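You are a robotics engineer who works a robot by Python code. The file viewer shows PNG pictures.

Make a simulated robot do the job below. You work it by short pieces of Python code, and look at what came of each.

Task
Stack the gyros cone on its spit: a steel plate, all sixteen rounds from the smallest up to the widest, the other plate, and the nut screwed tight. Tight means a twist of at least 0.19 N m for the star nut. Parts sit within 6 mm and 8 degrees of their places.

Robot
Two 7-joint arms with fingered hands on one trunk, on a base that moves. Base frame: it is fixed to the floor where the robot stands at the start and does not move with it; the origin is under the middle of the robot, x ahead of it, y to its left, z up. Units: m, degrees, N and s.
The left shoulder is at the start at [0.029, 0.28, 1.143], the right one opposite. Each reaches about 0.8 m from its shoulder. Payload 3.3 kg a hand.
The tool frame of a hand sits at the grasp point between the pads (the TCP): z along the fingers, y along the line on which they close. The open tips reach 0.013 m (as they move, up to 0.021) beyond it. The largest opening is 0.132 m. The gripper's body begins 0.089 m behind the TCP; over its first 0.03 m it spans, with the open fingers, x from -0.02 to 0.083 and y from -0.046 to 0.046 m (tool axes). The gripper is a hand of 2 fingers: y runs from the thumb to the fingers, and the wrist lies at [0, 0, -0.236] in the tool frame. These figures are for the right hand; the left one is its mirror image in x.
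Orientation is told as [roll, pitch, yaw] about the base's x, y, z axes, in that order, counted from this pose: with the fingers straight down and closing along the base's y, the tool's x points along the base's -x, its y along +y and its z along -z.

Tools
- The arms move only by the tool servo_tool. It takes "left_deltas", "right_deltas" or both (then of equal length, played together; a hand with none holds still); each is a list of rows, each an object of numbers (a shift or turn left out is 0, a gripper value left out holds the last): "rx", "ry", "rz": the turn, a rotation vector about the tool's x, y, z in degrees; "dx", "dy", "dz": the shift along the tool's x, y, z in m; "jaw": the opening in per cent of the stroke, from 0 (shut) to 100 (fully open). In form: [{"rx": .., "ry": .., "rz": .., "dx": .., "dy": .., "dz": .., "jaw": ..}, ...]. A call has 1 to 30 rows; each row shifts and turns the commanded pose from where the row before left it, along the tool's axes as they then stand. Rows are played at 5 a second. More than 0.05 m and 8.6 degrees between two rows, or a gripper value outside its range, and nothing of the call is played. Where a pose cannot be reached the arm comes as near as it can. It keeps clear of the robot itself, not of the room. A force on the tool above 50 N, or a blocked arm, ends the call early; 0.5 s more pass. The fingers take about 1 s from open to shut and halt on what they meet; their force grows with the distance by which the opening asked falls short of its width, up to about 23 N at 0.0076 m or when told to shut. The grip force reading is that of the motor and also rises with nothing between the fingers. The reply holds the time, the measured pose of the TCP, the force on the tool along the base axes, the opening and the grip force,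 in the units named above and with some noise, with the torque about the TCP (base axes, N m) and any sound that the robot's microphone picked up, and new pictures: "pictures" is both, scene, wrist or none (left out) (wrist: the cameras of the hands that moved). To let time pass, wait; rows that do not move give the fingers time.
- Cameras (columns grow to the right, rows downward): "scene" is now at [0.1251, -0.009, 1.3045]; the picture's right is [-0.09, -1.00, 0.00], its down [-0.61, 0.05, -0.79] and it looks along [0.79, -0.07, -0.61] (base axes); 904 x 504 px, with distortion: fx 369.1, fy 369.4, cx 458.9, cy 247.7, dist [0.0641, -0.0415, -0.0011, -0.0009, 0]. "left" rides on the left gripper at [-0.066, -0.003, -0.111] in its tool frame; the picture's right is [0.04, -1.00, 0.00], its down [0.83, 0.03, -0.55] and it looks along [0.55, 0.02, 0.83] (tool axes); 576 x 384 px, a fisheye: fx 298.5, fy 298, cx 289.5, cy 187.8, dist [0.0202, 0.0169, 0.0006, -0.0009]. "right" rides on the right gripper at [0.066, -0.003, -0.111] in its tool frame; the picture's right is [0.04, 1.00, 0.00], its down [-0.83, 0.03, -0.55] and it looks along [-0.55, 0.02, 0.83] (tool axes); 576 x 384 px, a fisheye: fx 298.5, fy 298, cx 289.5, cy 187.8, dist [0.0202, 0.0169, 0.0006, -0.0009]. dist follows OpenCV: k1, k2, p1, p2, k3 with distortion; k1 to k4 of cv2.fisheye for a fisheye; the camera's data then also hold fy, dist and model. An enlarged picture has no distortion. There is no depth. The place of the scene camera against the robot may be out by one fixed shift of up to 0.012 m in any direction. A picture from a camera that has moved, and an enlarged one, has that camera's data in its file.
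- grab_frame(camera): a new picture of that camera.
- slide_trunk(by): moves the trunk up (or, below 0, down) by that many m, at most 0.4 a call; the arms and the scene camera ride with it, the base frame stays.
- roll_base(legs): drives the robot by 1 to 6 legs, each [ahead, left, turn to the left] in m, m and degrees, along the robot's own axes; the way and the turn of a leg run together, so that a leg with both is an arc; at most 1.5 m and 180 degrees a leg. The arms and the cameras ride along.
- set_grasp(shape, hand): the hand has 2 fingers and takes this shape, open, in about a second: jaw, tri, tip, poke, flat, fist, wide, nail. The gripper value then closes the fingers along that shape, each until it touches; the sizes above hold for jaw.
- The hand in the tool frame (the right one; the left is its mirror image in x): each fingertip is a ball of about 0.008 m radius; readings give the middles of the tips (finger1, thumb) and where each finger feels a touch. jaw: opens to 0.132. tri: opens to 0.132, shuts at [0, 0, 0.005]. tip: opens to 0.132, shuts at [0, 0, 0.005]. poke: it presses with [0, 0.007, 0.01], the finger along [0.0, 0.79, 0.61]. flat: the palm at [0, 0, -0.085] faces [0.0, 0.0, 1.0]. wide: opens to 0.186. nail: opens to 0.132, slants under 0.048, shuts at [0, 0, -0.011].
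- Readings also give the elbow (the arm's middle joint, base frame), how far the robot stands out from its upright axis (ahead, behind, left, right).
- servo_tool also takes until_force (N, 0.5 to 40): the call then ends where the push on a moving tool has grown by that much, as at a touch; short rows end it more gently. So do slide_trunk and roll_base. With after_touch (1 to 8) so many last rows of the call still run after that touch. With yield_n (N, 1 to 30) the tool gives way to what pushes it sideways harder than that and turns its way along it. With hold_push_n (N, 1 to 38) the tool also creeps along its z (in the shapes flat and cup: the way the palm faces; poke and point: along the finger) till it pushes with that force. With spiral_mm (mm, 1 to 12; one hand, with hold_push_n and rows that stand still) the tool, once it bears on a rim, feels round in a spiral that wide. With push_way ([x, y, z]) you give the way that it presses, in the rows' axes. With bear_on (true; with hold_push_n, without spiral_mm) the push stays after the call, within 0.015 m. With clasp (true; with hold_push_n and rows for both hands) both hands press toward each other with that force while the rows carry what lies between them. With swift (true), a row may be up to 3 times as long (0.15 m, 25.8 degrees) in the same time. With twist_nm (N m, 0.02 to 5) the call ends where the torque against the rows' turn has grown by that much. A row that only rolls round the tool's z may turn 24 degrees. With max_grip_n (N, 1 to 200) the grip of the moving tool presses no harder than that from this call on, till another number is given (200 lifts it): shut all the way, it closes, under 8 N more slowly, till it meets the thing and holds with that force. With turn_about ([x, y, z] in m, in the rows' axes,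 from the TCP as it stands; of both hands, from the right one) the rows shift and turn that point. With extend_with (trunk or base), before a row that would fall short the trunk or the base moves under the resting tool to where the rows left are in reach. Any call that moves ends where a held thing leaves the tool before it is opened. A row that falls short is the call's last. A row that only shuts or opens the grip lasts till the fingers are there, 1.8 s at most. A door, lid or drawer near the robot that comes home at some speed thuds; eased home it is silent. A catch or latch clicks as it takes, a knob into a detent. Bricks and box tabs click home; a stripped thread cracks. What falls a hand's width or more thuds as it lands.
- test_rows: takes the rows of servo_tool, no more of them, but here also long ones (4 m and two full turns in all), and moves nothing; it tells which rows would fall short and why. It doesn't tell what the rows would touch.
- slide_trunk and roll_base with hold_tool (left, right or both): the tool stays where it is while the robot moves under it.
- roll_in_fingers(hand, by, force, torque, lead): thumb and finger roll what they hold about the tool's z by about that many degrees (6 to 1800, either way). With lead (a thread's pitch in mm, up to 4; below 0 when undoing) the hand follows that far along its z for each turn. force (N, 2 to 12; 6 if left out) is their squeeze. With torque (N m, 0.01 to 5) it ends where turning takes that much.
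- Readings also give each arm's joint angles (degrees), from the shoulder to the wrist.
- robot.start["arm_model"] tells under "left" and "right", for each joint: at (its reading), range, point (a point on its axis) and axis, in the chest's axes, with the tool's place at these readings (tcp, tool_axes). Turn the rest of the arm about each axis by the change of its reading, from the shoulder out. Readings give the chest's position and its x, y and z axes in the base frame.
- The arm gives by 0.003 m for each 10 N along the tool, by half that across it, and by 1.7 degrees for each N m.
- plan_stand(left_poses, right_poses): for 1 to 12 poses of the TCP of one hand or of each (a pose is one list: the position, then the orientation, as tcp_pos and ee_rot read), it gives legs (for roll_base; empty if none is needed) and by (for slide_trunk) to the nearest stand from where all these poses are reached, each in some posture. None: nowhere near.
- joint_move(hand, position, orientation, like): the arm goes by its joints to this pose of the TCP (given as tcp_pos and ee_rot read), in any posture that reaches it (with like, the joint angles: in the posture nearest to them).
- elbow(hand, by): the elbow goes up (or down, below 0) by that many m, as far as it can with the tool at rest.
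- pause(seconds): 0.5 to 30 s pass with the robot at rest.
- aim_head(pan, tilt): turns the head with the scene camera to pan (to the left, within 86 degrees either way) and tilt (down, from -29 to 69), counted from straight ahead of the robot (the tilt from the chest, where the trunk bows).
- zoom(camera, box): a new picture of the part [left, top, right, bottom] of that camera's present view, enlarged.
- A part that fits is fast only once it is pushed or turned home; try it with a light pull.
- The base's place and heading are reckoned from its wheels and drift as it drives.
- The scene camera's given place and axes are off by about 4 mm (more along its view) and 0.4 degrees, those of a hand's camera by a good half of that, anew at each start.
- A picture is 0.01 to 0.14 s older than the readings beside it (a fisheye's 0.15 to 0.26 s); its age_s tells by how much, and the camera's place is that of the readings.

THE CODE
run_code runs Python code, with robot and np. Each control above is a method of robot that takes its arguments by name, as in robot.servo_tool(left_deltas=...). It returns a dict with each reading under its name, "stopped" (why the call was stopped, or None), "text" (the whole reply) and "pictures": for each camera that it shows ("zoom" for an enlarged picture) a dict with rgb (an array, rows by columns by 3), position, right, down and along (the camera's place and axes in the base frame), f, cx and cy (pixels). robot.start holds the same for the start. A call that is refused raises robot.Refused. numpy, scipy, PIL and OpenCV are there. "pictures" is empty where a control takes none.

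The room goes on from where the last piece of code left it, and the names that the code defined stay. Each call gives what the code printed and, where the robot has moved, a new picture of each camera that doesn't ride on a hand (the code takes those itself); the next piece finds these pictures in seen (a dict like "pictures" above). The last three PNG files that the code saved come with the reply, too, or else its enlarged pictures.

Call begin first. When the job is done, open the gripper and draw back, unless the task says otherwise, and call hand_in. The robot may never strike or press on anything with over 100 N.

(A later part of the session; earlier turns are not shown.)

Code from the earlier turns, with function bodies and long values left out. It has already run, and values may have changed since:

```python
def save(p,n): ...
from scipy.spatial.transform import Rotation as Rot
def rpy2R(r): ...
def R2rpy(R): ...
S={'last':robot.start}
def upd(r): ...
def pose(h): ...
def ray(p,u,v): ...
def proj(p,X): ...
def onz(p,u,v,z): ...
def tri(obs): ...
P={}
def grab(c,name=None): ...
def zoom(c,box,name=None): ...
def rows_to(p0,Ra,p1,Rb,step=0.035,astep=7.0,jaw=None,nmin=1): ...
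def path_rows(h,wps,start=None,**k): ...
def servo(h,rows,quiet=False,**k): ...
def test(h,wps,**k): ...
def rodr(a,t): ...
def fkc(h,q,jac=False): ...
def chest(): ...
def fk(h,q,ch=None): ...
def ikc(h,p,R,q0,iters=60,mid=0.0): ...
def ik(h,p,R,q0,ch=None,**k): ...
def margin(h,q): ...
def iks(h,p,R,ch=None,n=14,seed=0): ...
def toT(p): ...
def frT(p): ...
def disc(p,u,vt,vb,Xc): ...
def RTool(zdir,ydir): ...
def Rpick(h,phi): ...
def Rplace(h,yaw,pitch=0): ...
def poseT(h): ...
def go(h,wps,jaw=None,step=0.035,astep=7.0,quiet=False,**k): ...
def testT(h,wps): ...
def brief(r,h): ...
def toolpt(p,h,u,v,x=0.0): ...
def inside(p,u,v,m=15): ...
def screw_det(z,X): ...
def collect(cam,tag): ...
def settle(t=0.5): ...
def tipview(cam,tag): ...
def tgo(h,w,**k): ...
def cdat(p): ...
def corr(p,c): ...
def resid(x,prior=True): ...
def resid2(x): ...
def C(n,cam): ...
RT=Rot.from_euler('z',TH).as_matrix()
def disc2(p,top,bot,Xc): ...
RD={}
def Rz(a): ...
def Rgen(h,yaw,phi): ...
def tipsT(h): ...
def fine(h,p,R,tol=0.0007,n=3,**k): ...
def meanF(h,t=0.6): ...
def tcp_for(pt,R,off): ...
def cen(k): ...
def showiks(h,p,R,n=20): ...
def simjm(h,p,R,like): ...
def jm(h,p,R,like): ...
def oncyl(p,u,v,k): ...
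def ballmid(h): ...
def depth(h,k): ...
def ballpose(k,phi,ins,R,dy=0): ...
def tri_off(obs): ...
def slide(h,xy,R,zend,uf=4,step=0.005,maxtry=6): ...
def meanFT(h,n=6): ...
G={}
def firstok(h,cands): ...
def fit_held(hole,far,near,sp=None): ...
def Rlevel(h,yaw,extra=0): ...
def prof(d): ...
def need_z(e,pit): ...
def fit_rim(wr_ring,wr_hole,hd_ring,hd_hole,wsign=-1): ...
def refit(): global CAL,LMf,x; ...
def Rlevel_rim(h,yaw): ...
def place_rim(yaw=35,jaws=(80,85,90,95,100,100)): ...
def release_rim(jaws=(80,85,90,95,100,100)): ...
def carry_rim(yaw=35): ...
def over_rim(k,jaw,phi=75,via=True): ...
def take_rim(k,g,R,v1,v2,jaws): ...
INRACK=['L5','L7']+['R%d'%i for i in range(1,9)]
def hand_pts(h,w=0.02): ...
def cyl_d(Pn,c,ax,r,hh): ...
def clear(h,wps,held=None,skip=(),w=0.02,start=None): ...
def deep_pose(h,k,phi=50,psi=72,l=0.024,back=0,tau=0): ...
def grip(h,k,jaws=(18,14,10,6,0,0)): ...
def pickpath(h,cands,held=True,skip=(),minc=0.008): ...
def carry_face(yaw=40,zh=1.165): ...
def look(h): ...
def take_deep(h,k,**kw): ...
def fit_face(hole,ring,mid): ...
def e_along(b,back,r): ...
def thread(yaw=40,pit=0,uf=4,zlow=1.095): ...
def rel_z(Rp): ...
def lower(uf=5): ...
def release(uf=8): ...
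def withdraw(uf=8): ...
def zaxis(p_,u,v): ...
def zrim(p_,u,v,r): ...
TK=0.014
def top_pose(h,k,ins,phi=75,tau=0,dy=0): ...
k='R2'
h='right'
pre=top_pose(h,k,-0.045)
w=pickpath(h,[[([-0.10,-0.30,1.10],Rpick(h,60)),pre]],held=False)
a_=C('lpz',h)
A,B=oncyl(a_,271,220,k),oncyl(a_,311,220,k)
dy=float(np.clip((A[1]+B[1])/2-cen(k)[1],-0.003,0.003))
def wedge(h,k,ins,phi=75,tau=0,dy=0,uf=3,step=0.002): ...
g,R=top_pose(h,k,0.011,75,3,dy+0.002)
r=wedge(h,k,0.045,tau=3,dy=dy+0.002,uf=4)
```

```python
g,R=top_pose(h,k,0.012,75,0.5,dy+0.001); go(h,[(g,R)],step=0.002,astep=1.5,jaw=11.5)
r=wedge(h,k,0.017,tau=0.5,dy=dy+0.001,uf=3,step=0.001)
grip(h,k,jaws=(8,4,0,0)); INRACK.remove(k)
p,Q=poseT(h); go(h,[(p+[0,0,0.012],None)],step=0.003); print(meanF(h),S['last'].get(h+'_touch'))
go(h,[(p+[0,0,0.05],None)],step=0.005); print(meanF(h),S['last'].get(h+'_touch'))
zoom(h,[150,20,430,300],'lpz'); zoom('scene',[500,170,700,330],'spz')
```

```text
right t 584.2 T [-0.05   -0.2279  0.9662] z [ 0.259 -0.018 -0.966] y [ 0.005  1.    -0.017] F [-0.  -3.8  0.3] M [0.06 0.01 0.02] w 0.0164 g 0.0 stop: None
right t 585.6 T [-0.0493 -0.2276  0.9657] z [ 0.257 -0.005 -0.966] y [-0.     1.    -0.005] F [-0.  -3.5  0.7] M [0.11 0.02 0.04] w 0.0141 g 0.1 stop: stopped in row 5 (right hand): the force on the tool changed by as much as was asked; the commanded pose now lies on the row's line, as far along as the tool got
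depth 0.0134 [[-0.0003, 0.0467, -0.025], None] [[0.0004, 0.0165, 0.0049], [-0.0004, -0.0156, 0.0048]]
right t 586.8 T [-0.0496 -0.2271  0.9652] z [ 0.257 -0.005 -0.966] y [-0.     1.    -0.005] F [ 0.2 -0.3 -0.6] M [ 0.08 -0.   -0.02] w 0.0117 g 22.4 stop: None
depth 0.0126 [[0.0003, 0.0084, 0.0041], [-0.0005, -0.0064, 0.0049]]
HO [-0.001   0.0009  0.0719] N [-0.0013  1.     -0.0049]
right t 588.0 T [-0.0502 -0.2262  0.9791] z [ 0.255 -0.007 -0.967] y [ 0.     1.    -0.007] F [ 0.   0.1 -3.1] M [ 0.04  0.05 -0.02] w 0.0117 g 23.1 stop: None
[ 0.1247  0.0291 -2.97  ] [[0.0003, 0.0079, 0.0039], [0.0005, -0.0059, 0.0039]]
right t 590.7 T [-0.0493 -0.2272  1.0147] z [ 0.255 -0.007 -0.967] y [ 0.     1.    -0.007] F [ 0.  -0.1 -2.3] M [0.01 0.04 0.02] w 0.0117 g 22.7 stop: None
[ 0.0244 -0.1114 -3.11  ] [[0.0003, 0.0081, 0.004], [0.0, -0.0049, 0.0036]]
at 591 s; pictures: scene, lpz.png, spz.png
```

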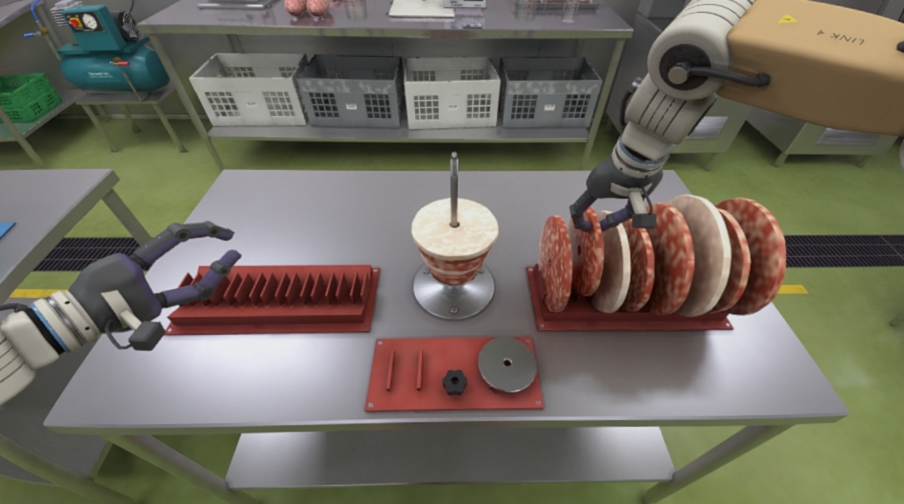

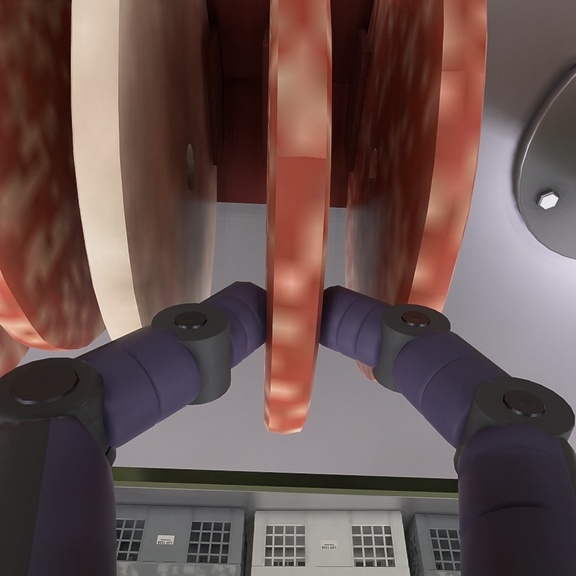

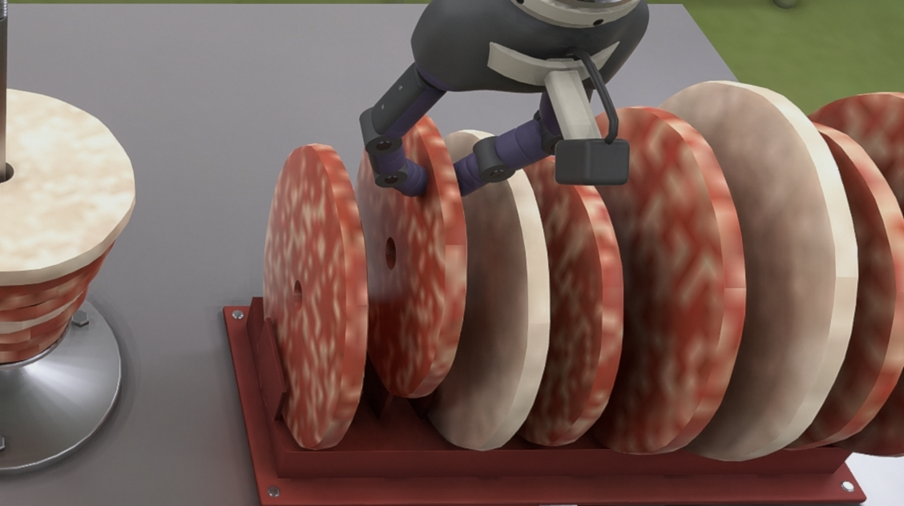

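```python
YH=50; CH=np.array([-0.20,0.0,0.965])
def ho_right(phi=80):
    R=Rgen('right',-YH,phi); return tcp_for(CH,R,G['HO']),R
def ho_left(c,back=0,phi=20,psi=62,l=0.024):
    R=Rgen('left',YH,phi); a=(RT.T@R)[:,2]; u=np.array([np.cos(np.radians(YH)),-np.sin(np.radians(YH)),0]); s=np.radians(psi)
    b=c+l*(-np.cos(s)*u+np.sin(s)*np.array([0,0,1.]))-back*a
    return tcp_for(b,R,np.array([0,0,0.005])),R
def hh_clear(pl,pr,wl=0.032,wr=0.012):
    A=hand_pts('left',wl);B=hand_pts('right',wr); a=pl[0]+A[:,:3]@(RT.T@pl[1]).T; b=pr[0]+B[:,:3]@(RT.T@pr[1]).T
    d=np.linalg.norm(a[:,None]-b[None],axis=2)-A[:,3][:,None]-B[:,3][None]; return round(float(d.min()),3),np.unravel_index(d.argmin(),d.shape)
p,Q=poseT('right'); c0=p+Q@G['HO']; R1_=Rpick('right',78)
wr=[(tcp_for([-0.06,c0[1],0.985],RT@Q,G['HO']),RT@Q),(tcp_for([-0.215,c0[1],0.985],R1_,G['HO']),R1_),(tcp_for([-0.215,-0.12,0.975],Rgen('right',-15,80),G['HO']),Rgen('right',-15,80)),ho_right()]
print(clear('right',wr,held=True),testT('right',wr)[:300]); showiks('right',*ho_right(),n=10)
wl=[ho_left(CH,back=0.12),ho_left(CH)]
print(clear('left',wl),testT('left',wl)[:300],hh_clear(ho_left(CH),ho_right())); showiks('left',*ho_left(CH),n=10); showiks('left',*ho_left(CH,back=0.12),n=10)
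```

```text
[(0.017, 'R1', 0, 'hand0'), (0.018, 'R3', 0, 'hand7'), (0.061, 'R4', 0, 'hand7'), (0.063, 'table', 0, 'disc')] right hand would fall short: row 4 (row 4: the arm would meet the robot's body; short by 0.026 m and 7.0 degrees; no clear posture reaches the last pose from here; it does with the base 0.071 m ahead and 0.071 to the left; it does with the tool turned by [6.0, 14.0, 0.0] degrees about the base axes;
[(0.11, 'stack', 1, 'hand6'), (0.14, 'table', 1, 'hand16'), (0.181, 'spit', 1, 'hand6'), (0.203, 'R1', 1, 'hand0')] left hand would fall short: row 1 (row 1: joint 4 at its end (1 is at the shoulder); short by 0.042 m and 16.0 degrees; another posture of the arm reaches the last pose; with extend_with the robot looks for a place from which the rows are in reach)
left fingertips at the last pose, as now bent (base (0.029, (np.int64(0), np.int64(6)))
    [  5.  17. -31. 124. -29. -40. -60.] m 20.0 [-0.52  0.36  0.98]
    [ 37.  37. -78. 124.   7. -39. -45.] m 20.0 [-0.42  0.44  1.06]
at 591 s; pictures: scene
```

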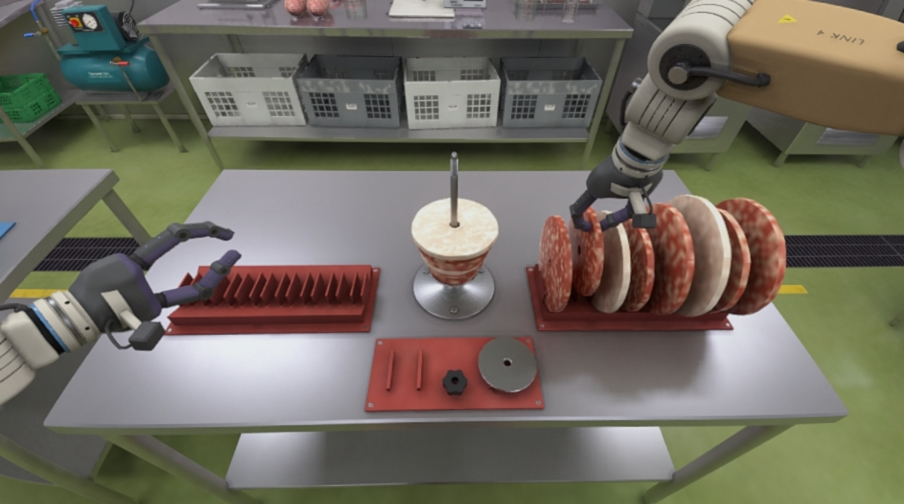

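```python
def ho_right(phi=78):
    R=Rgen('right',180-YH,phi); return tcp_for(CH,R,G['HO']),R
def ho_path(phi=78):
    p,Q=poseT('right'); c0=p+Q@G['HO']; R1_=Rpick('right',phi); r_=RD[G['k']]['D']/2; xb=-0.14-r_; Rm=Rgen('right',50,phi)
    return [(tcp_for([-0.06,c0[1],0.985],RT@Q,G['HO']),RT@Q),(tcp_for([xb,c0[1],0.985],R1_,G['HO']),R1_),(tcp_for([-0.225,min(-0.13,c0[1]/2),0.975],Rm,G['HO']),Rm),ho_right(phi)]
for YH,CH in ((75,np.array([-0.19,-0.02,0.965])),(90,np.array([-0.19,-0.03,0.965])),(80,np.array([-0.19,-0.04,0.965]))):
    print('==',YH,CH); wr=ho_path()
    print(clear('right',wr,held=True),testT('right',wr)[:200]); showiks('right',*ho_right(),n=8)
    wl=[ho_left(CH,back=0.11),ho_left(CH)]
    print(clear('left',wl),testT('left',wl)[:200],hh_clear(ho_left(CH),ho_right())); showiks('left',*ho_left(CH),n=8)
```

```text
== 75 [-0.19  -0.02   0.965]
[(0.017, 'R1', 0, 'hand0'), (0.018, 'R3', 0, 'hand7'), (0.061, 'R4', 0, 'hand7'), (0.063, 'table', 0, 'disc')] every row is in reach
right fingertips at the last pose, as now bent (base frame): [[0.75, -0.113, 1.031], [0.768, -0.098, 1.032]]
    [ 113.    3. -111.   78.  -63.   31.  -26.] m 21.0 [-0.31 -0.26  1.36]
[(0.081, 'stack', 1, 'hand7'), (0.14, 'table', 1, 'hand16'), (0.15, 'spit', 1, 'hand8'), (0.182, 'R1', 1, 'hand6')] every row is in reach
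left fingertips at the last pose, as now bent (base frame): [[0.73, -0.097, 0.985], [0.756, -0.073, 0.985]] (0.036, (np.int64(6), np.int64(6)))
    [ 34.  28. -45. 104. -44.  -7. -44.] m 40.0 [-0.41  0.41  1.05]
    [ 53.  38. -78. 105. -18.  -2. -32.] m 39.0 [-0.37  0.45  1.12]
== 90 [-0.19  -0.03   0.965]
[(0.017, 'R1', 0, 'hand0'), (0.018, 'R3', 0, 'hand7'), (0.061, 'R4', 0, 'hand7'), (0.063, 'table', 0, 'disc')] every row is in reach
right fingertips at the last pose, as now bent (base frame): [[0.749, -0.122, 1.031], [0.77, -0.112, 1.032]]
    [ 113.    7. -109.   86.  -62.   25.   -8.] m 22.0 [-0.31 -0.28  1.37]
[(0.065, 'stack', 1, 'hand9'), (0.131, 'spit', 1, 'hand9'), (0.14, 'table', 1, 'hand16'), (0.168, 'R1', 1, 'hand6')] every row is in reach
left fingertips at the last pose, as now bent (base frame): [[0.734, -0.1, 0.985], [0.766, -0.084, 0.985]] (0.036, (np.int64(6), np.int64(6)))
    [ 62.  31. -81.  89. -28.  21. -37.] m 54.0 [-0.34  0.42  1.14]
    [ 51.  27. -61.  86. -45.  16. -47.] m 39.0 [-0.35  0.4   1.1 ]
== 80 [-0.19  -0.04   0.965]
[(0.017, 'R1', 0, 'hand0'), (0.018, 'R3', 0, 'hand7'), (0.061, 'R4', 0, 'hand7'), (0.063, 'table', 0, 'disc')] every row is in reach
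right fingertips at the last pose, as now bent (base frame): [[0.757, -0.131, 1.031], [0.776, -0.118, 1.032]]
    [ 113.    7. -111.   83.  -63.   29.  -21.] m 21.0 [-0.31 -0.28  1.36]
[(0.074, 'stack', 1, 'hand9'), (0.14, 'table', 1, 'hand16'), (0.141, 'spit', 1, 'hand9'), (0.162, 'R1', 1, 'hand6')] every row is in reach
left fingertips at the last pose, as now bent (base frame): [[0.738, -0.113, 0.985], [0.766, -0.092, 0.985]] (0.036, (np.int64(6), np.int64(6)))
    [ 56.  33. -79.  99. -22.   4. -33.] m 45.0 [-0.35  0.43  1.12]
    [ 40.  26. -50.  97. -44.  -1. -45.] m 40.0 [-0.38  0.4   1.06]
at 591 s; pictures: scene
```

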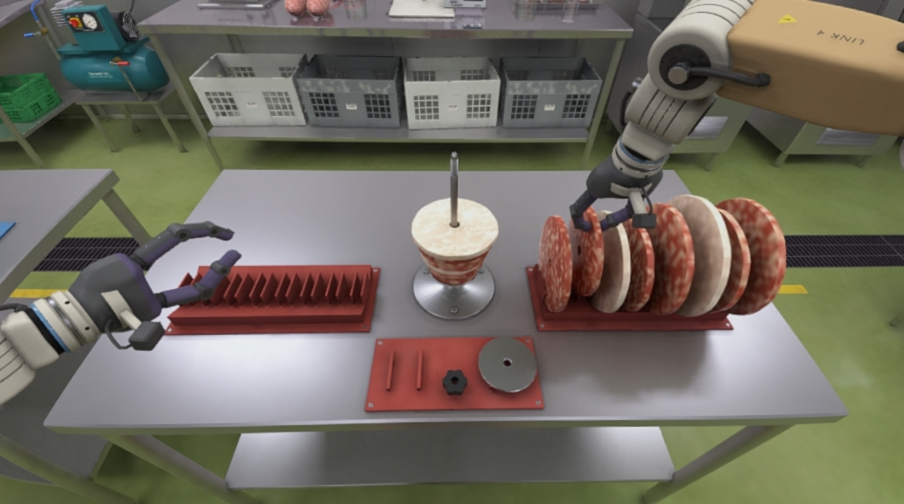

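```python
def to_handover():
    wr=pickpath('right',[ho_path()],minc=0.005); r=go('right',wr,step=0.012,astep=3.5)
    if r['stopped']: raise RuntimeError(r['stopped'])
    print(meanF('right'),S['last'].get('right_touch'),S['last']['right_joint angles'])
    p,Q=poseT('right'); c=p+Q@G['HO']; G['c']=c; print('centre',c)
    r_=RD[G['k']]['D']/2; pre=ho_left(c,back=r_+0.02)
    wl=pickpath('left',[[pre]],held=False); r=go('left',wl,jaw=24)
    if r['stopped']: raise RuntimeError(r['stopped'])
    fine('left',*pre); print(S['last']['left_joint angles'])
    grab('left','lp'); zoom('left',[130,0,450,320],'lpz'); zoom('scene',[350,220,630,420],'spz')
to_handover()
```

```text
0 [(0.017, 'R1', 0, 'hand0'), (0.018, 'R3', 0, 'hand7'), (0.061, 'R4', 0, 'hand7'), (0.063, 'table', 0, 'disc')] 
right t 602.0 T [-0.187  -0.0554  1.0356] z [-0.03   0.202 -0.979] y [-0.985 -0.172 -0.005] F [-0.1 -0.7 -3.2] M [ 0.    0.   -0.03] w 0.0117 g 23.3 stop: None
[ 0.2225 -0.1838 -2.98  ] [[0.0003, 0.0084, 0.0046], [-0.0001, -0.0058, 0.0041]] [117.3, 6.7, -117.3, 86.9, -54.4, 30.9, -15.2]
centre [-0.1899 -0.0397  0.9649]
0 [(0.122, 'stack', 0, 'hand7'), (0.168, 'table', 0, 'hand16'), (0.183, 'spit', 0, 'hand7'), (0.261, 'R1', 0, 'hand6')] 
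left t 606.1 T [-0.2094  0.068   1.0201] z [ 0.164 -0.926 -0.339] y [-0.984 -0.176  0.003] F [0.9 0.1 0.3] M [-0.02 -0.01  0.  ] w 0.0334 g 0.0 stop: None
left t 607.5 T [-0.2088  0.0697  1.0227] z [ 0.162 -0.927 -0.339] y [-0.985 -0.171 -0.003] F [ 0.1 -0.3 -0.8] M [ 0.04  0.   -0.01] w 0.0334 g 0.0 stop: None
[88.2, 49.6, -121.5, 113.2, 6.3, 12.2, -20.4]
at 608 s; pictures: scene, lp.png, lpz.png, spz.png
```

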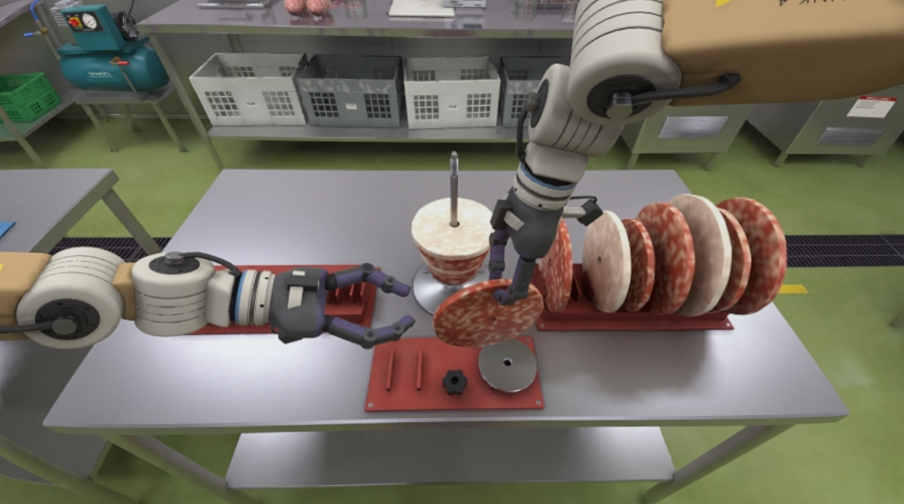

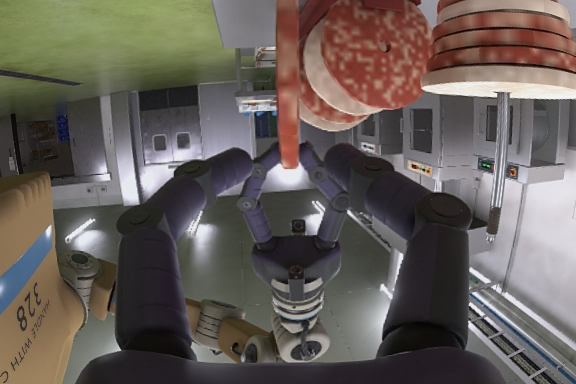

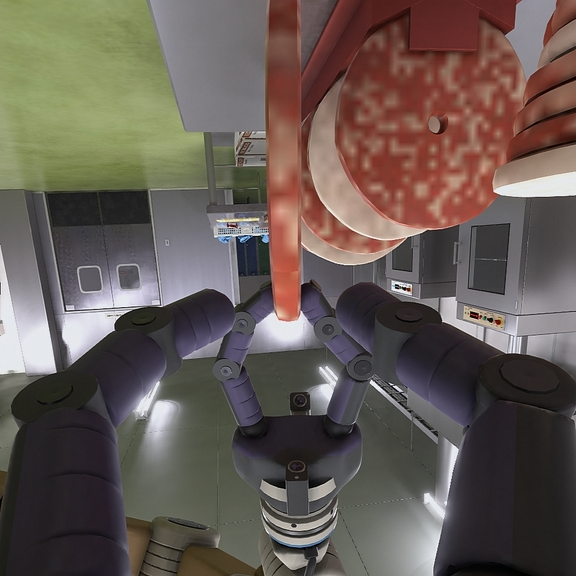

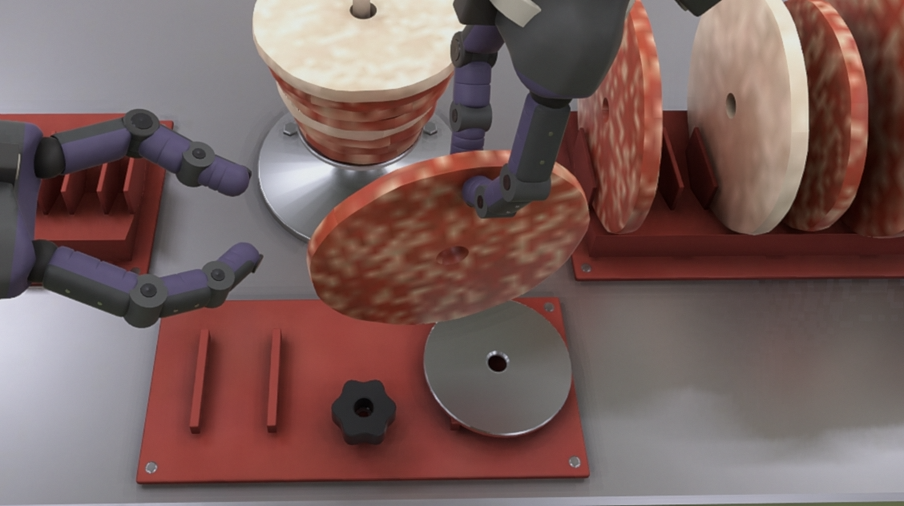

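```python
def ho_centre(hole):
    n=np.array([-np.sin(np.radians(YH)),-np.cos(np.radians(YH)),0]); b_=C('spz','scene'); o,d=ray(b_,*hole); o=toT(o)+[0.002,0,0]; d=d@RT
    c0=G['c']+n*TK/2; X=o+d*((c0-o)@n)/(d@n)-n*TK/2; bb=ballmid('right'); print('seen centre',X,'pred',G['c'],'dist to pinch',np.linalg.norm(X-bb),'was',np.linalg.norm(G['c']-bb))
    v=X-bb; return bb+v/np.linalg.norm(v)*(0.5*np.linalg.norm(v)+0.5*np.linalg.norm(G['c']-bb))
def handover(c):
    k=G['k']; g,R=ho_left(c); print(hh_clear((g,R),(poseT('right')[0],pose('right')[1])))
    r=go('left',[(g,R)],step=0.005,until_force=2.5)
    if r['stopped']: raise RuntimeError(r['text'])
    fine('left',g,R)
    r=servo('left',[{'jaw':j} for j in (18,14,11,8,4,0,0)]); print(r.get('left_touch')); brief(r,'right')
    if r['left_grip_force']<18 or r['left_gripper_width']<0.008: raise RuntimeError('no grip')
    p,Q=poseT('left'); b=ballmid('left'); HO=Q.T@(c-p); HO[1]=(Q.T@(b-p))[1]
    G.update(h='left',HO=HO,N=np.array([0,1.,0]),B=Q.T@(b-p)); print('HO',HO)
    r=servo('right',[{'jaw':j} for j in (8,14,20,26,26)]); print(meanF('left'),meanF('right'))
    p,Q=poseT('right'); tgo('right',[(p-0.045*Q[:,2],None)],step=0.01)
c=ho_centre((452,255)); handover(c)
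zoom('scene',[350,220,630,420],'spz'); grab('left','lp')
```

```text
seen centre [-0.1885 -0.0474  0.9715] pred [-0.1899 -0.0397  0.9649] dist to pinch 0.060644291219215773 was 0.06856120682303576
(0.031, (np.int64(0), np.int64(0)))
left t 612.3 T [-0.1909 -0.0324  0.9894] z [ 0.166 -0.922 -0.349] y [-0.984 -0.176 -0.003] F [0.2 0.1 0.2] M [-0.01  0.03 -0.04] w 0.0334 g 0.0 stop: None
left t 614.2 T [-0.1918 -0.0293  0.9911] z [ 0.156 -0.928 -0.339] y [-0.986 -0.167  0.005] F [ 0.9 -0.1  0.2] M [-0.    0.01  0.01] w 0.0334 g 0.1 stop: None
left t 616.2 T [-0.1915 -0.0292  0.9911] z [ 0.158 -0.928 -0.339] y [-0.986 -0.169  0.004] F [-0.8  0.  -0.3] M [-0.03  0.    0.01] w 0.0156 g 23.2 stop: None
[[0.0, 0.005, 0.0027], [0.0, -0.0075, 0.0032]]
right t 616.2 T [-0.1873 -0.0562  1.0353] z [-0.031  0.202 -0.979] y [-0.983 -0.182 -0.007] F [-0.2  0.3 -3.2] M [-0.01  0.02  0.05] w 0.012 g 22.8 stop: None
HO [-0.0161 -0.0011  0.0248]
right t 618.2 T [-0.1877 -0.0553  1.0365] z [-0.031  0.202 -0.979] y [-0.983 -0.182 -0.007] F [-0.6 -0.3 -0.4] M [-0.01 -0.    0.03] w 0.0351 g 0.0 stop: None
[0.4525 0.2051 0.28  ] [-0.3286 -0.1312 -0.31  ]
right t 620.8 T [-0.1866 -0.066   1.0794] z [-0.031  0.204 -0.978] y [-0.983 -0.182 -0.007] F [ 0.  -0.4  0.4] M [-0.02  0.02  0.02] w 0.0351 g 0.2 stop: None
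at 621 s; pictures: scene, spz.png, lp.png
```

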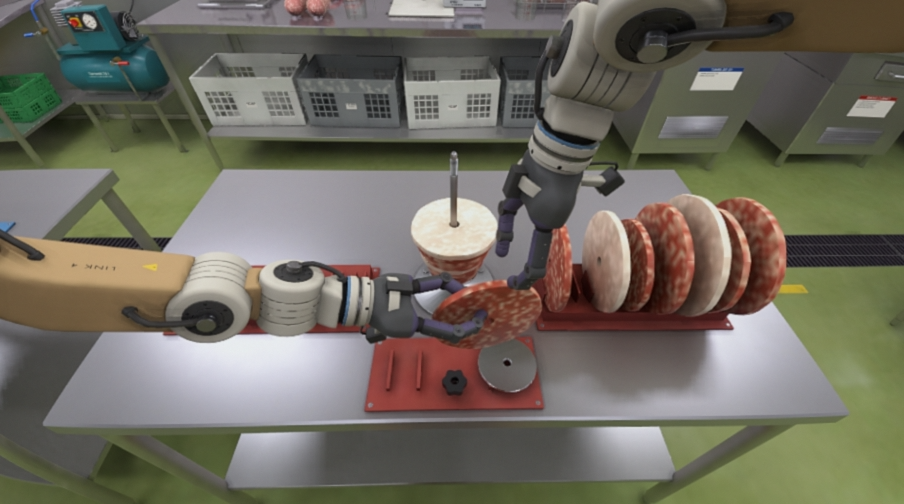

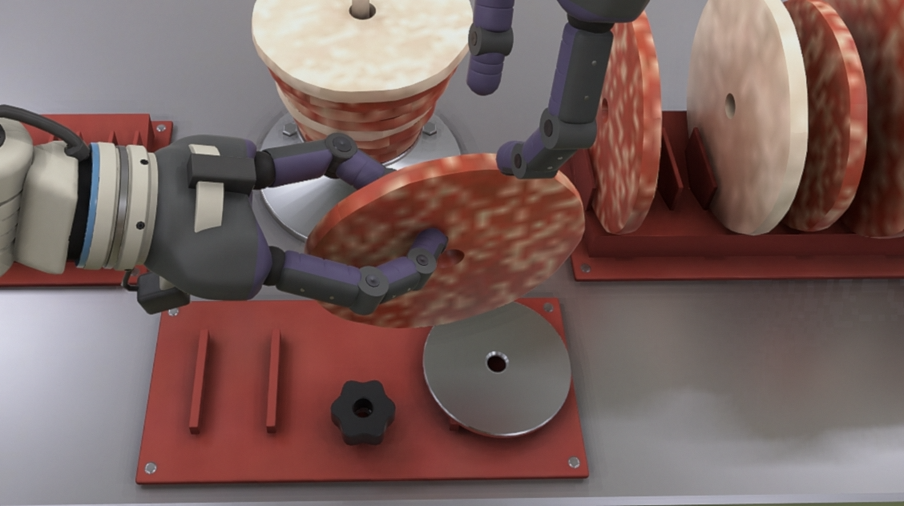

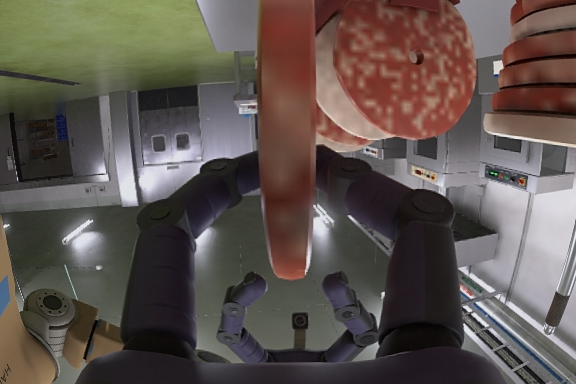

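```python
r=settle(1.0); print(r['text'][:900])
p,Q=poseT('right')
w=pickpath('right',[[([-0.19,-0.16,1.12],Rgen('right',70,75)),([-0.12,-0.30,1.11],Rgen('right',15,68))]],held=False); r=go('right',w); print(r['right_joint angles'])
print(meanF('left'))
```

```text
time: 621.8
left_tcp_pos: [0.7516, -0.1028, 0.9906]
left_ee_rot: [0.6, 70.1, 125.8]
left_ft_force: [-0.1, -0.3, -0.1]
left_mean force: [-0.08, 0.12, -0.09]
left_ft_torque: [0.04, 0.02, -0.01]
left_gripper_width: 0.0156
left_grip_force: 23.1
left_shape: jaw
left_fingertips: [[0.001, 0.0103, 0.0034], [0.0008, -0.0125, 0.003]]
left_touch: [[0.0005, 0.0044, 0.0028], [-0.0003, -0.0079, 0.0033]]
left_joint angles: [80.5, 29.8, -117.3, 100.6, 8.7, 4.5, -17.0]
left_elbow: [0.4581, 0.2418, 1.2053]
right_tcp_pos: [0.7718, -0.1338, 1.0792]
right_ee_rot: [-0.4, -11.8, 126.1]
right_ft_force: [0.1, 0.3, 0.3]
right_mean force: [-0.26, 0.28, 0.13]
right_ft_torque: [0.02, -0.04, 0.03]
right_gripper_width: 0.0351
right_grip_force: 0.1
right_shape: jaw
right_fingertips: [[-0.0004, 0.0246, 0.0053], [-0.0005, -0.0259, 0.0038]]
right_joint angles: [123.4, 8.0, -116.8, 86.8, -56.3, 37.2, -16.4]
right_elbow: [0
0 [(0.106, 'R5', 1, 'hand6'), (0.117, 'R3', 1, 'hand0'), (0.119, 'R6', 1, 'hand7'), (0.129, 'R4', 1, 'hand6')] 
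right t 625.4 T [-0.1197 -0.3015  1.1095] z [ 0.359  0.096 -0.928] y [-0.256  0.967  0.002] F [-0.9  0.2  0. ] M [-0.04 -0.01  0.  ] w 0.0352 g 0.0 stop: None
[128.1, 43.8, -116.5, 100.8, -68.1, 11.9, 41.6]
[ 0.2505  0.2461 -0.22  ]
at 626 s; pictures: scene
```

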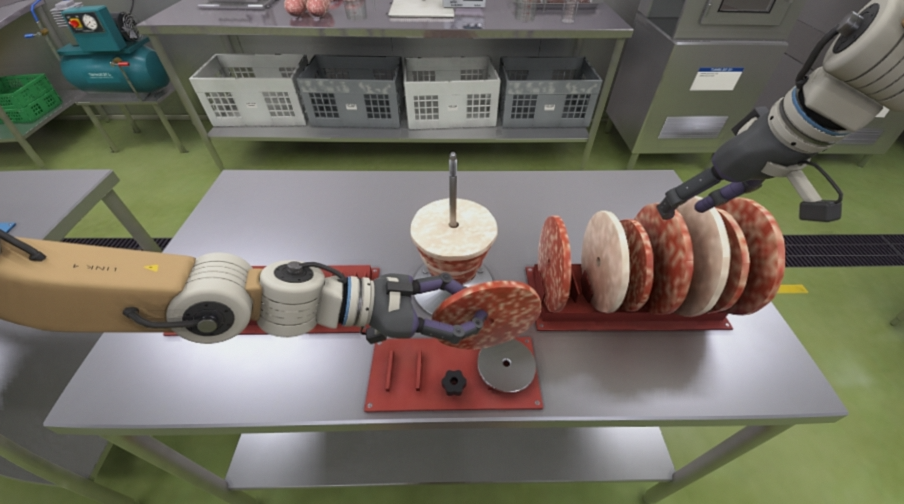

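```python
def carry_ho(yaw=40,zh=1.165):
    h='left'; Rp=Rplace(h,yaw); Ra=Rgen(h,50,20); Rb=Rplace(h,60); T=lambda c,R:(tcp_for(c,R,G['HO']),R)
    cands=[[T([-0.20,0.04,1.02],Ra),T([-0.17,0.06,1.10],Rb),T([-0.13,0.05,zh],Rp),T([0,0,zh],Rp)],
           [T([-0.20,0.0,1.03],Rgen(h,65,20)),T([-0.18,0.03,1.11],Rplace(h,70)),T([-0.13,0.03,zh],Rplace(h,55)),T([0,0,zh],Rp)]]
    w=pickpath(h,cands); r=go(h,w,step=0.016,astep=4)
    if r['stopped']: raise RuntimeError(r['stopped'])
    print(meanF(h),S['last'].get(h+'_touch'),S['last'][h+'_joint angles']); look(h)
carry_ho()
```

```text
0 [(0.025, 'spit', 3, 'hand6'), (0.073, 'stack', 0, 'hand9'), (0.077, 'R1', 0, 'disc'), (0.084, 'table', 0, 'disc')] 
left t 636.7 T [-0.009   0.0308  1.1672] z [ 0.768 -0.64   0.002] y [-0.005 -0.003  1.   ] F [ 0.7  0.8 -3.1] M [0.08 0.02 0.  ] w 0.0155 g 23.1 stop: None
[-0.2123  0.1124 -2.8   ] [[-0.0005, 0.0055, 0.0028], [-0.0004, -0.0084, 0.0028]] [80.1, 32.1, -99.4, 100.1, 19.8, -28.0, 76.5]
at 637 s; pictures: scene, lp.png, lpz.png, spz.png
```

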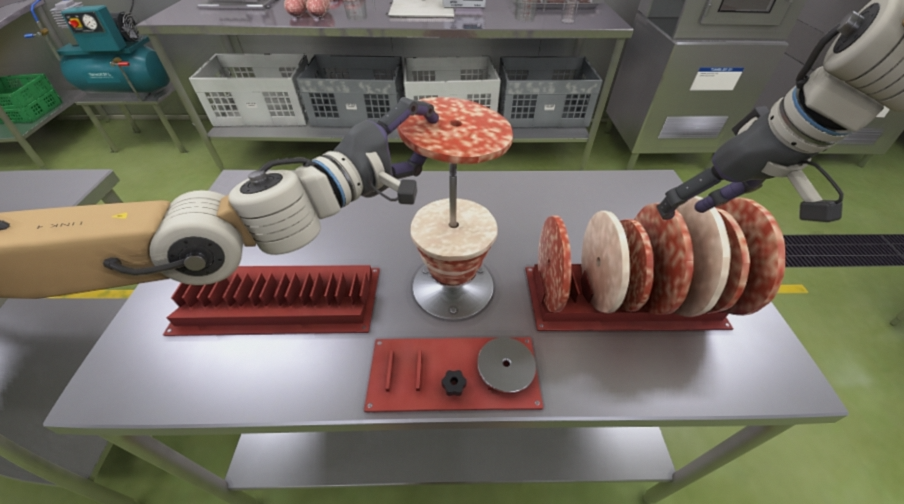

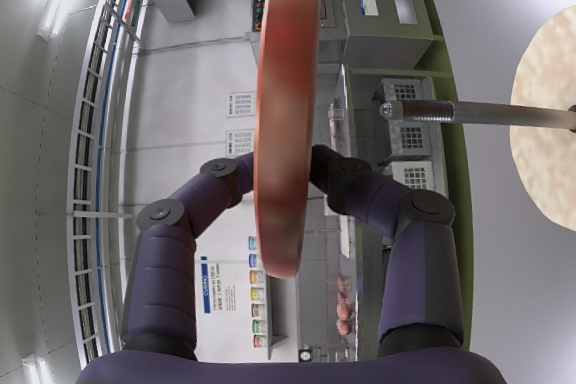

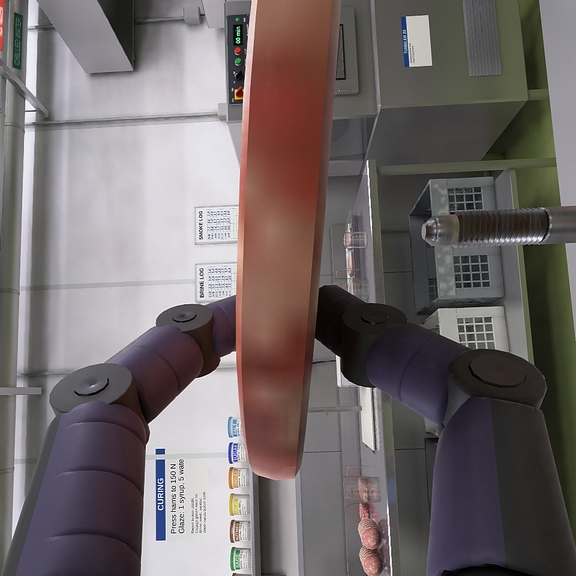

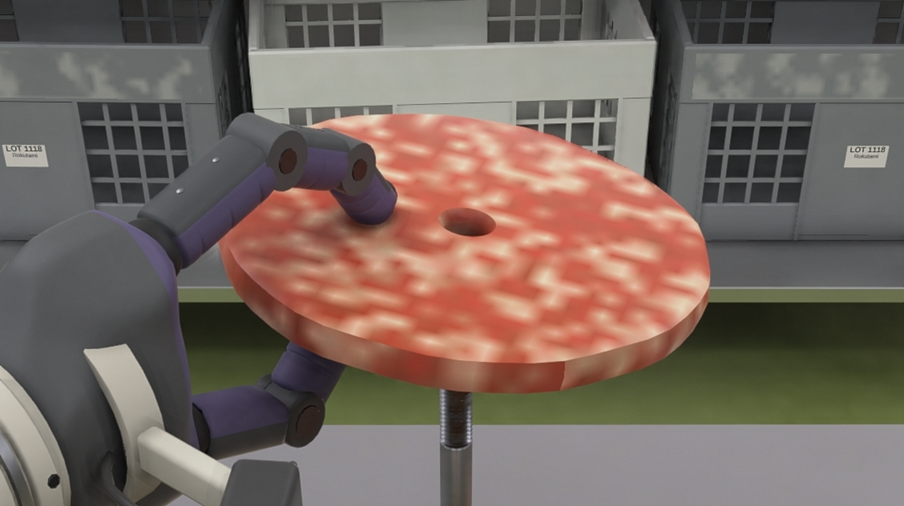

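```python
fit_face((467,222),[(410,114),(500,363),(222,225),(709,265)],[(297,20),(283,200),(274,400)])
```

```text
centre [-0.0017 -0.0032  1.162 ] tilt 6.6 HO [-0.0215 -0.005   0.0273] was [-0.0161 -0.0011  0.0248] N [-0.0843  0.9937  0.0735] [-0.2  0.5 -0.  -0.3  0.8 -0.1  0.1 -0.   0.2  0.1 -0.3]
at 637 s; pictures: none, as the robot has not moved
```

```python
def park_left():
    p,Q=poseT('left'); tgo('left',[(p+[-0.03,0.04,0.02],None),([-0.19,0.20,1.06],Rplace('left',65,15))]); print(S['last']['left_joint angles'])
ok=thread() and lower() and release(); print(ok)
if ok:
    P['stk']=P['lpz']; save(P['stk'],'stk.png'); park_left()
    k='R4'; h='right'; pre=top_pose(h,k,-0.05)
    w=pickpath(h,[[pre]],held=False); r=go(h,w,jaw=13); fine(h,*pre); print(S['last']['right_joint angles'],tipsT(h))
    zoom(h,[150,20,430,300],'lpz')
```

```text
left t 639.3 T [-0.0065  0.0344  1.1396] z [ 0.762 -0.647  0.002] y [0.001 0.004 1.   ] F [ 0.4  0.3 -3.1] M [ 0.09  0.02 -0.04] w 0.0155 g 23.0 stop: None
  slide [-0.0063  0.0342  1.1014] [ 1.   0.5 -3.2] 
e 0.05144530060765925 pit -0.0 z 1.034
  slide [-0.0075  0.0329  1.0341] [-0.4 -0.1 -2.9] 
open [[0.0019, 0.0058, 0.0018], [-0.0018, -0.0112, 0.0053]] [0.8 0.2 1.1]
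left t 651.5 T [-0.0633  0.0797  0.9976] z [ 0.768 -0.64   0.003] y [-0.004  0.001  1.   ] F [-0.4 -0.2  0.1] M [ 0.   -0.01  0.01] w 0.0172 g 0.1 stop: None
None []
{'z': 0.991, 'r': 0.08084607635250447, 'n': 9}
True
left t 655.1 T [-0.1923  0.1989  1.0595] z [ 0.405 -0.878 -0.255] y [ 0.107 -0.232  0.967] F [0.2 1.  0.6] M [ 0.02 -0.03  0.02] w 0.0172 g 0.1 stop: None
[88.6, 75.1, -120.4, 118.8, 7.1, 18.4, 67.6]
0 [(0.019, 'R5', 0, 'hand6'), (0.032, 'R3', 0, 'hand0'), (0.043, 'R4', 0, 'hand0'), (0.047, 'R6', 0, 'hand7')] 
right t 656.9 T [-0.0654 -0.322   1.0358] z [ 0.259 -0.001 -0.966] y [0.002 1.    0.   ] F [0.2 0.5 1. ] M [-0.04 -0.01 -0.01] w 0.0163 g 0.1 stop: None
right t 658.5 T [-0.0666 -0.3222  1.0351] z [ 0.257 -0.001 -0.966] y [0.002 1.    0.   ] F [ 1.  -0.3 -0.4] M [-0.02 -0.04  0.  ] w 0.0163 g 0.0 stop: None
[114.1, 31.2, -120.4, 74.7, -66.2, 13.8, 43.6] [[-0.0648 -0.3059  1.0298]
 [-0.0657 -0.3396  1.0308]]
at 659 s; pictures: scene, spz.png, stk.png, lpz.png
```

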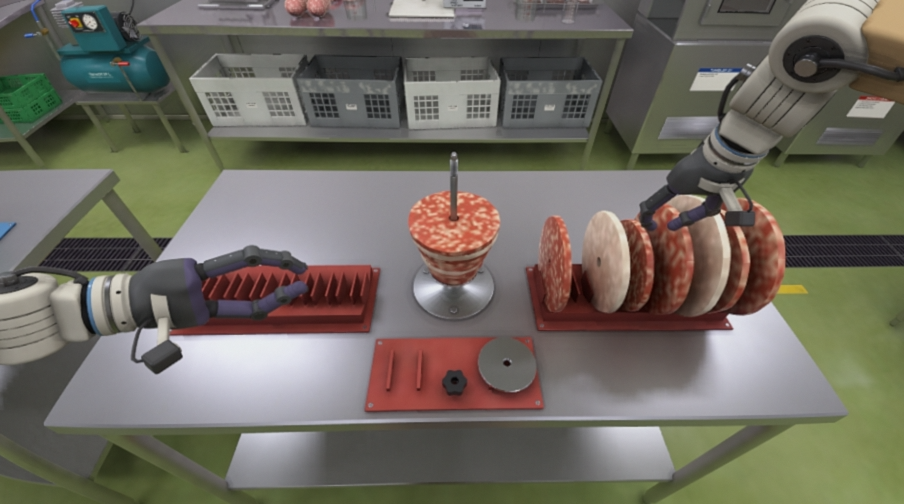

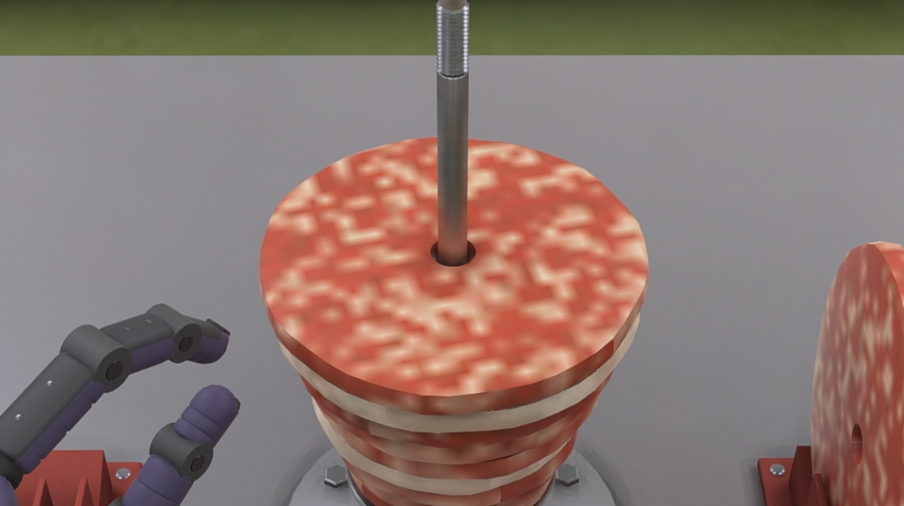

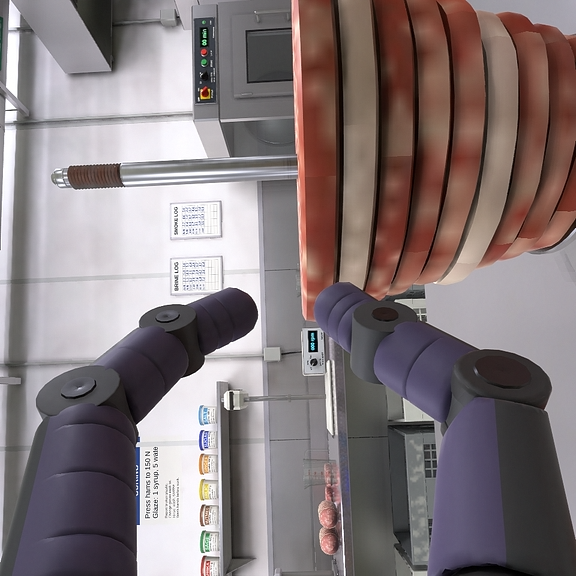

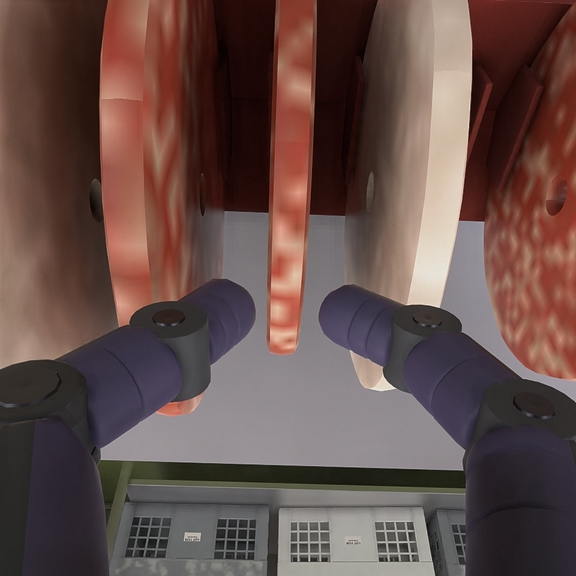

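```python
a_=C('lpz',h); A,B=oncyl(a_,271,220,k),oncyl(a_,309,220,k); print(A,B,(A[1]+B[1])/2,cen(k))
dy=float(np.clip((A[1]+B[1])/2-cen(k)[1],-0.003,0.003))
r=wedge(h,k,-0.012,tau=2.5,dy=dy,step=0.004)
if not r['stopped']:
    servo(h,[{'jaw':12.5}],quiet=True); r=wedge(h,k,0.016,tau=2.5,dy=dy,step=0.0015)
zoom(h,[150,20,430,300],'lpz'); zoom('scene',[560,160,760,320],'spz')
```

```text
[-0.0586 -0.3277  0.9801] [-0.0591 -0.3149  0.98  ] -0.32128583773707187 [-0.0302 -0.3225  0.9002]
right t 661.0 T [-0.0556 -0.3202  0.9983] z [ 0.265 -0.036 -0.963] y [ 0.008  0.999 -0.035] F [-0.1 -0.3  0.1] M [ 0.01 -0.05  0.  ] w 0.0163 g 0.0 stop: None
depth -0.0115 None [[-0.0004, 0.0163, 0.0056], [0.0002, -0.0174, 0.0044]]
right t 665.2 T [-0.052  -0.3208  0.9764] z [ 0.259 -0.045 -0.965] y [ 0.009  0.999 -0.044] F [-0.  -1.   0.9] M [0.   0.01 0.  ] w 0.0159 g 0.2 stop: stopped in row 17 (right hand): the force on the tool changed by as much as was asked; the commanded pose now lies on the row's line, as far along as the tool got
depth 0.0105 [[0.0, 0.0467, -0.0239], [-0.0014, -0.0535, -0.0347]] [[-0.0004, 0.0163, 0.0056], [0.0005, -0.0157, 0.0042]]
at 665 s; pictures: scene, lpz.png, spz.png
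```

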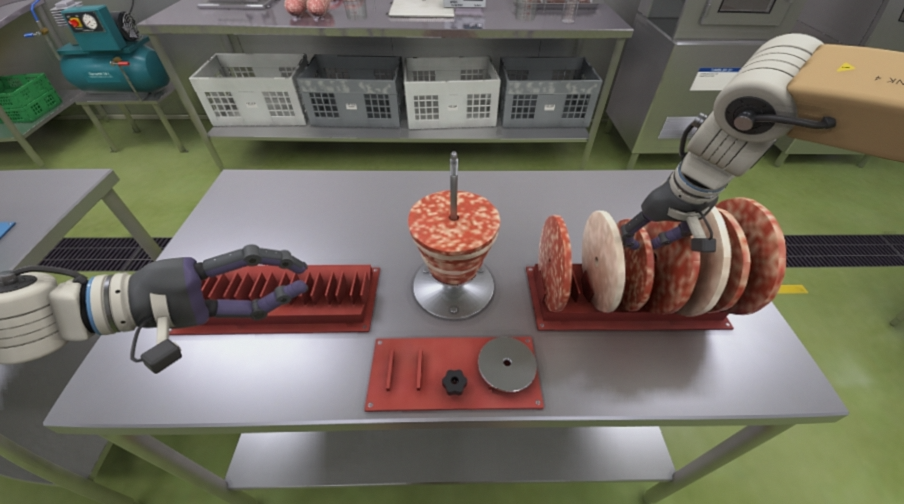

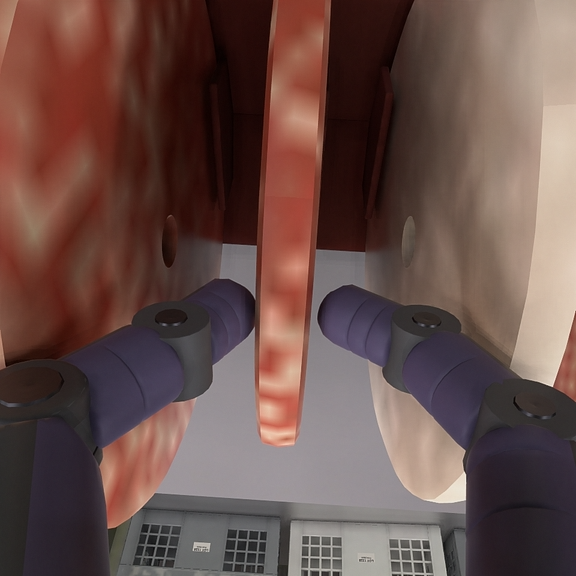

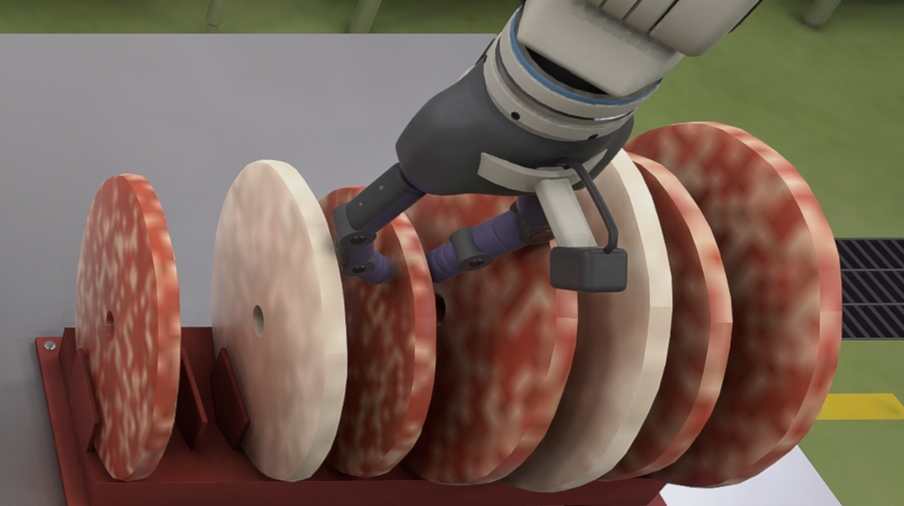

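```python
def lift_shallow(k):
    h='right'; grip(h,k,jaws=(8,4,0,0)); INRACK.remove(k); W=4.2*(RD[k]['D']/0.1937)**2
    p,Q=poseT(h); go(h,[(p+[0,0,0.012],None)],step=0.003); F=meanF(h); print(F,S['last'].get(h+'_touch'))
    if F[2]>-0.6*W: raise RuntimeError('weight missing')
    go(h,[(p+[0,0,0.05],None)],step=0.005); F=meanF(h); print(F,S['last'].get(h+'_touch'))
    if F[2]>-0.6*W: raise RuntimeError('weight missing')
    zoom(h,[150,20,430,300],'rpz')
lift_shallow(k); to_handover()
```

```text
right t 666.4 T [-0.0536 -0.3202  0.977 ] z [ 0.259 -0.045 -0.965] y [ 0.01   0.999 -0.044] F [-0.1  0.8 -0.1] M [0.03 0.01 0.  ] w 0.0134 g 22.5 stop: None
depth 0.0081 [[-0.0001, 0.0066, 0.0039], [-0.0006, -0.0078, 0.0024]]
HO [-0.0027  0.0041  0.0801] N [-0.0013  0.999  -0.045 ]
right t 667.5 T [-0.0517 -0.3204  0.989 ] z [ 0.259 -0.045 -0.965] y [ 0.012  0.999 -0.044] F [-0.1 -0.  -2.7] M [ 0.04  0.09 -0.01] w 0.0134 g 22.8 stop: None
[-0.0166  0.1741 -2.75  ] [[0.0006, 0.0072, 0.0043], [0.0, -0.0058, 0.0029]]
right t 670.1 T [-0.0535 -0.3206  1.0273] z [ 0.259 -0.046 -0.965] y [ 0.009  0.999 -0.046] F [ 0.6 -0.6 -2.1] M [0.01 0.02 0.03] w 0.0134 g 23.3 stop: None
[-0.1042 -0.1719 -3.42  ] [[0.0002, 0.0066, 0.0034], [0.0004, -0.006, 0.0021]]
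0 [(0.016, 'R5', 0, 'hand6'), (0.021, 'R3', 0, 'hand0'), (0.04, 'R1', 2, 'disc'), (0.045, 'R6', 0, 'hand8')] 
right t 681.2 T [-0.1841 -0.0578  1.0425] z [-0.03   0.202 -0.979] y [-0.985 -0.172 -0.005] F [ 0.7  0.  -3.6] M [-0.02 -0.    0.03] w 0.013 g 22.9 stop: None
[ 0.1975  0.2049 -2.94  ] [[0.0001, 0.0065, 0.0043], [0.0, -0.0069, 0.0034]] [117.3, 7.2, -115.7, 86.2, -56.7, 31.4, -16.5]
centre [-0.1911 -0.0394  0.9646]
0 [(0.117, 'stack', 0, 'hand7'), (0.175, 'table', 0, 'hand16'), (0.186, 'spit', 0, 'hand7'), (0.265, 'R1', 0, 'hand6')] 
left t 685.1 T [-0.2095  0.0736  1.0221] z [ 0.163 -0.926 -0.34 ] y [-0.985 -0.173 -0.001] F [-0.2 -0.4  0.6] M [-0.01 -0.    0.04] w 0.0305 g 0.0 stop: None
left t 686.6 T [-0.2116  0.0734  1.0236] z [ 0.164 -0.924 -0.345] y [-0.985 -0.175  0.001] F [ 0.6 -0.4  0.1] M [-0.02 -0.01  0.  ] w 0.0305 g 0.1 stop: None
[89.7, 50.1, -123.3, 114.1, 6.8, 12.0, -20.0]
at 687 s; pictures: scene, lp.png, lpz.png, spz.png
```

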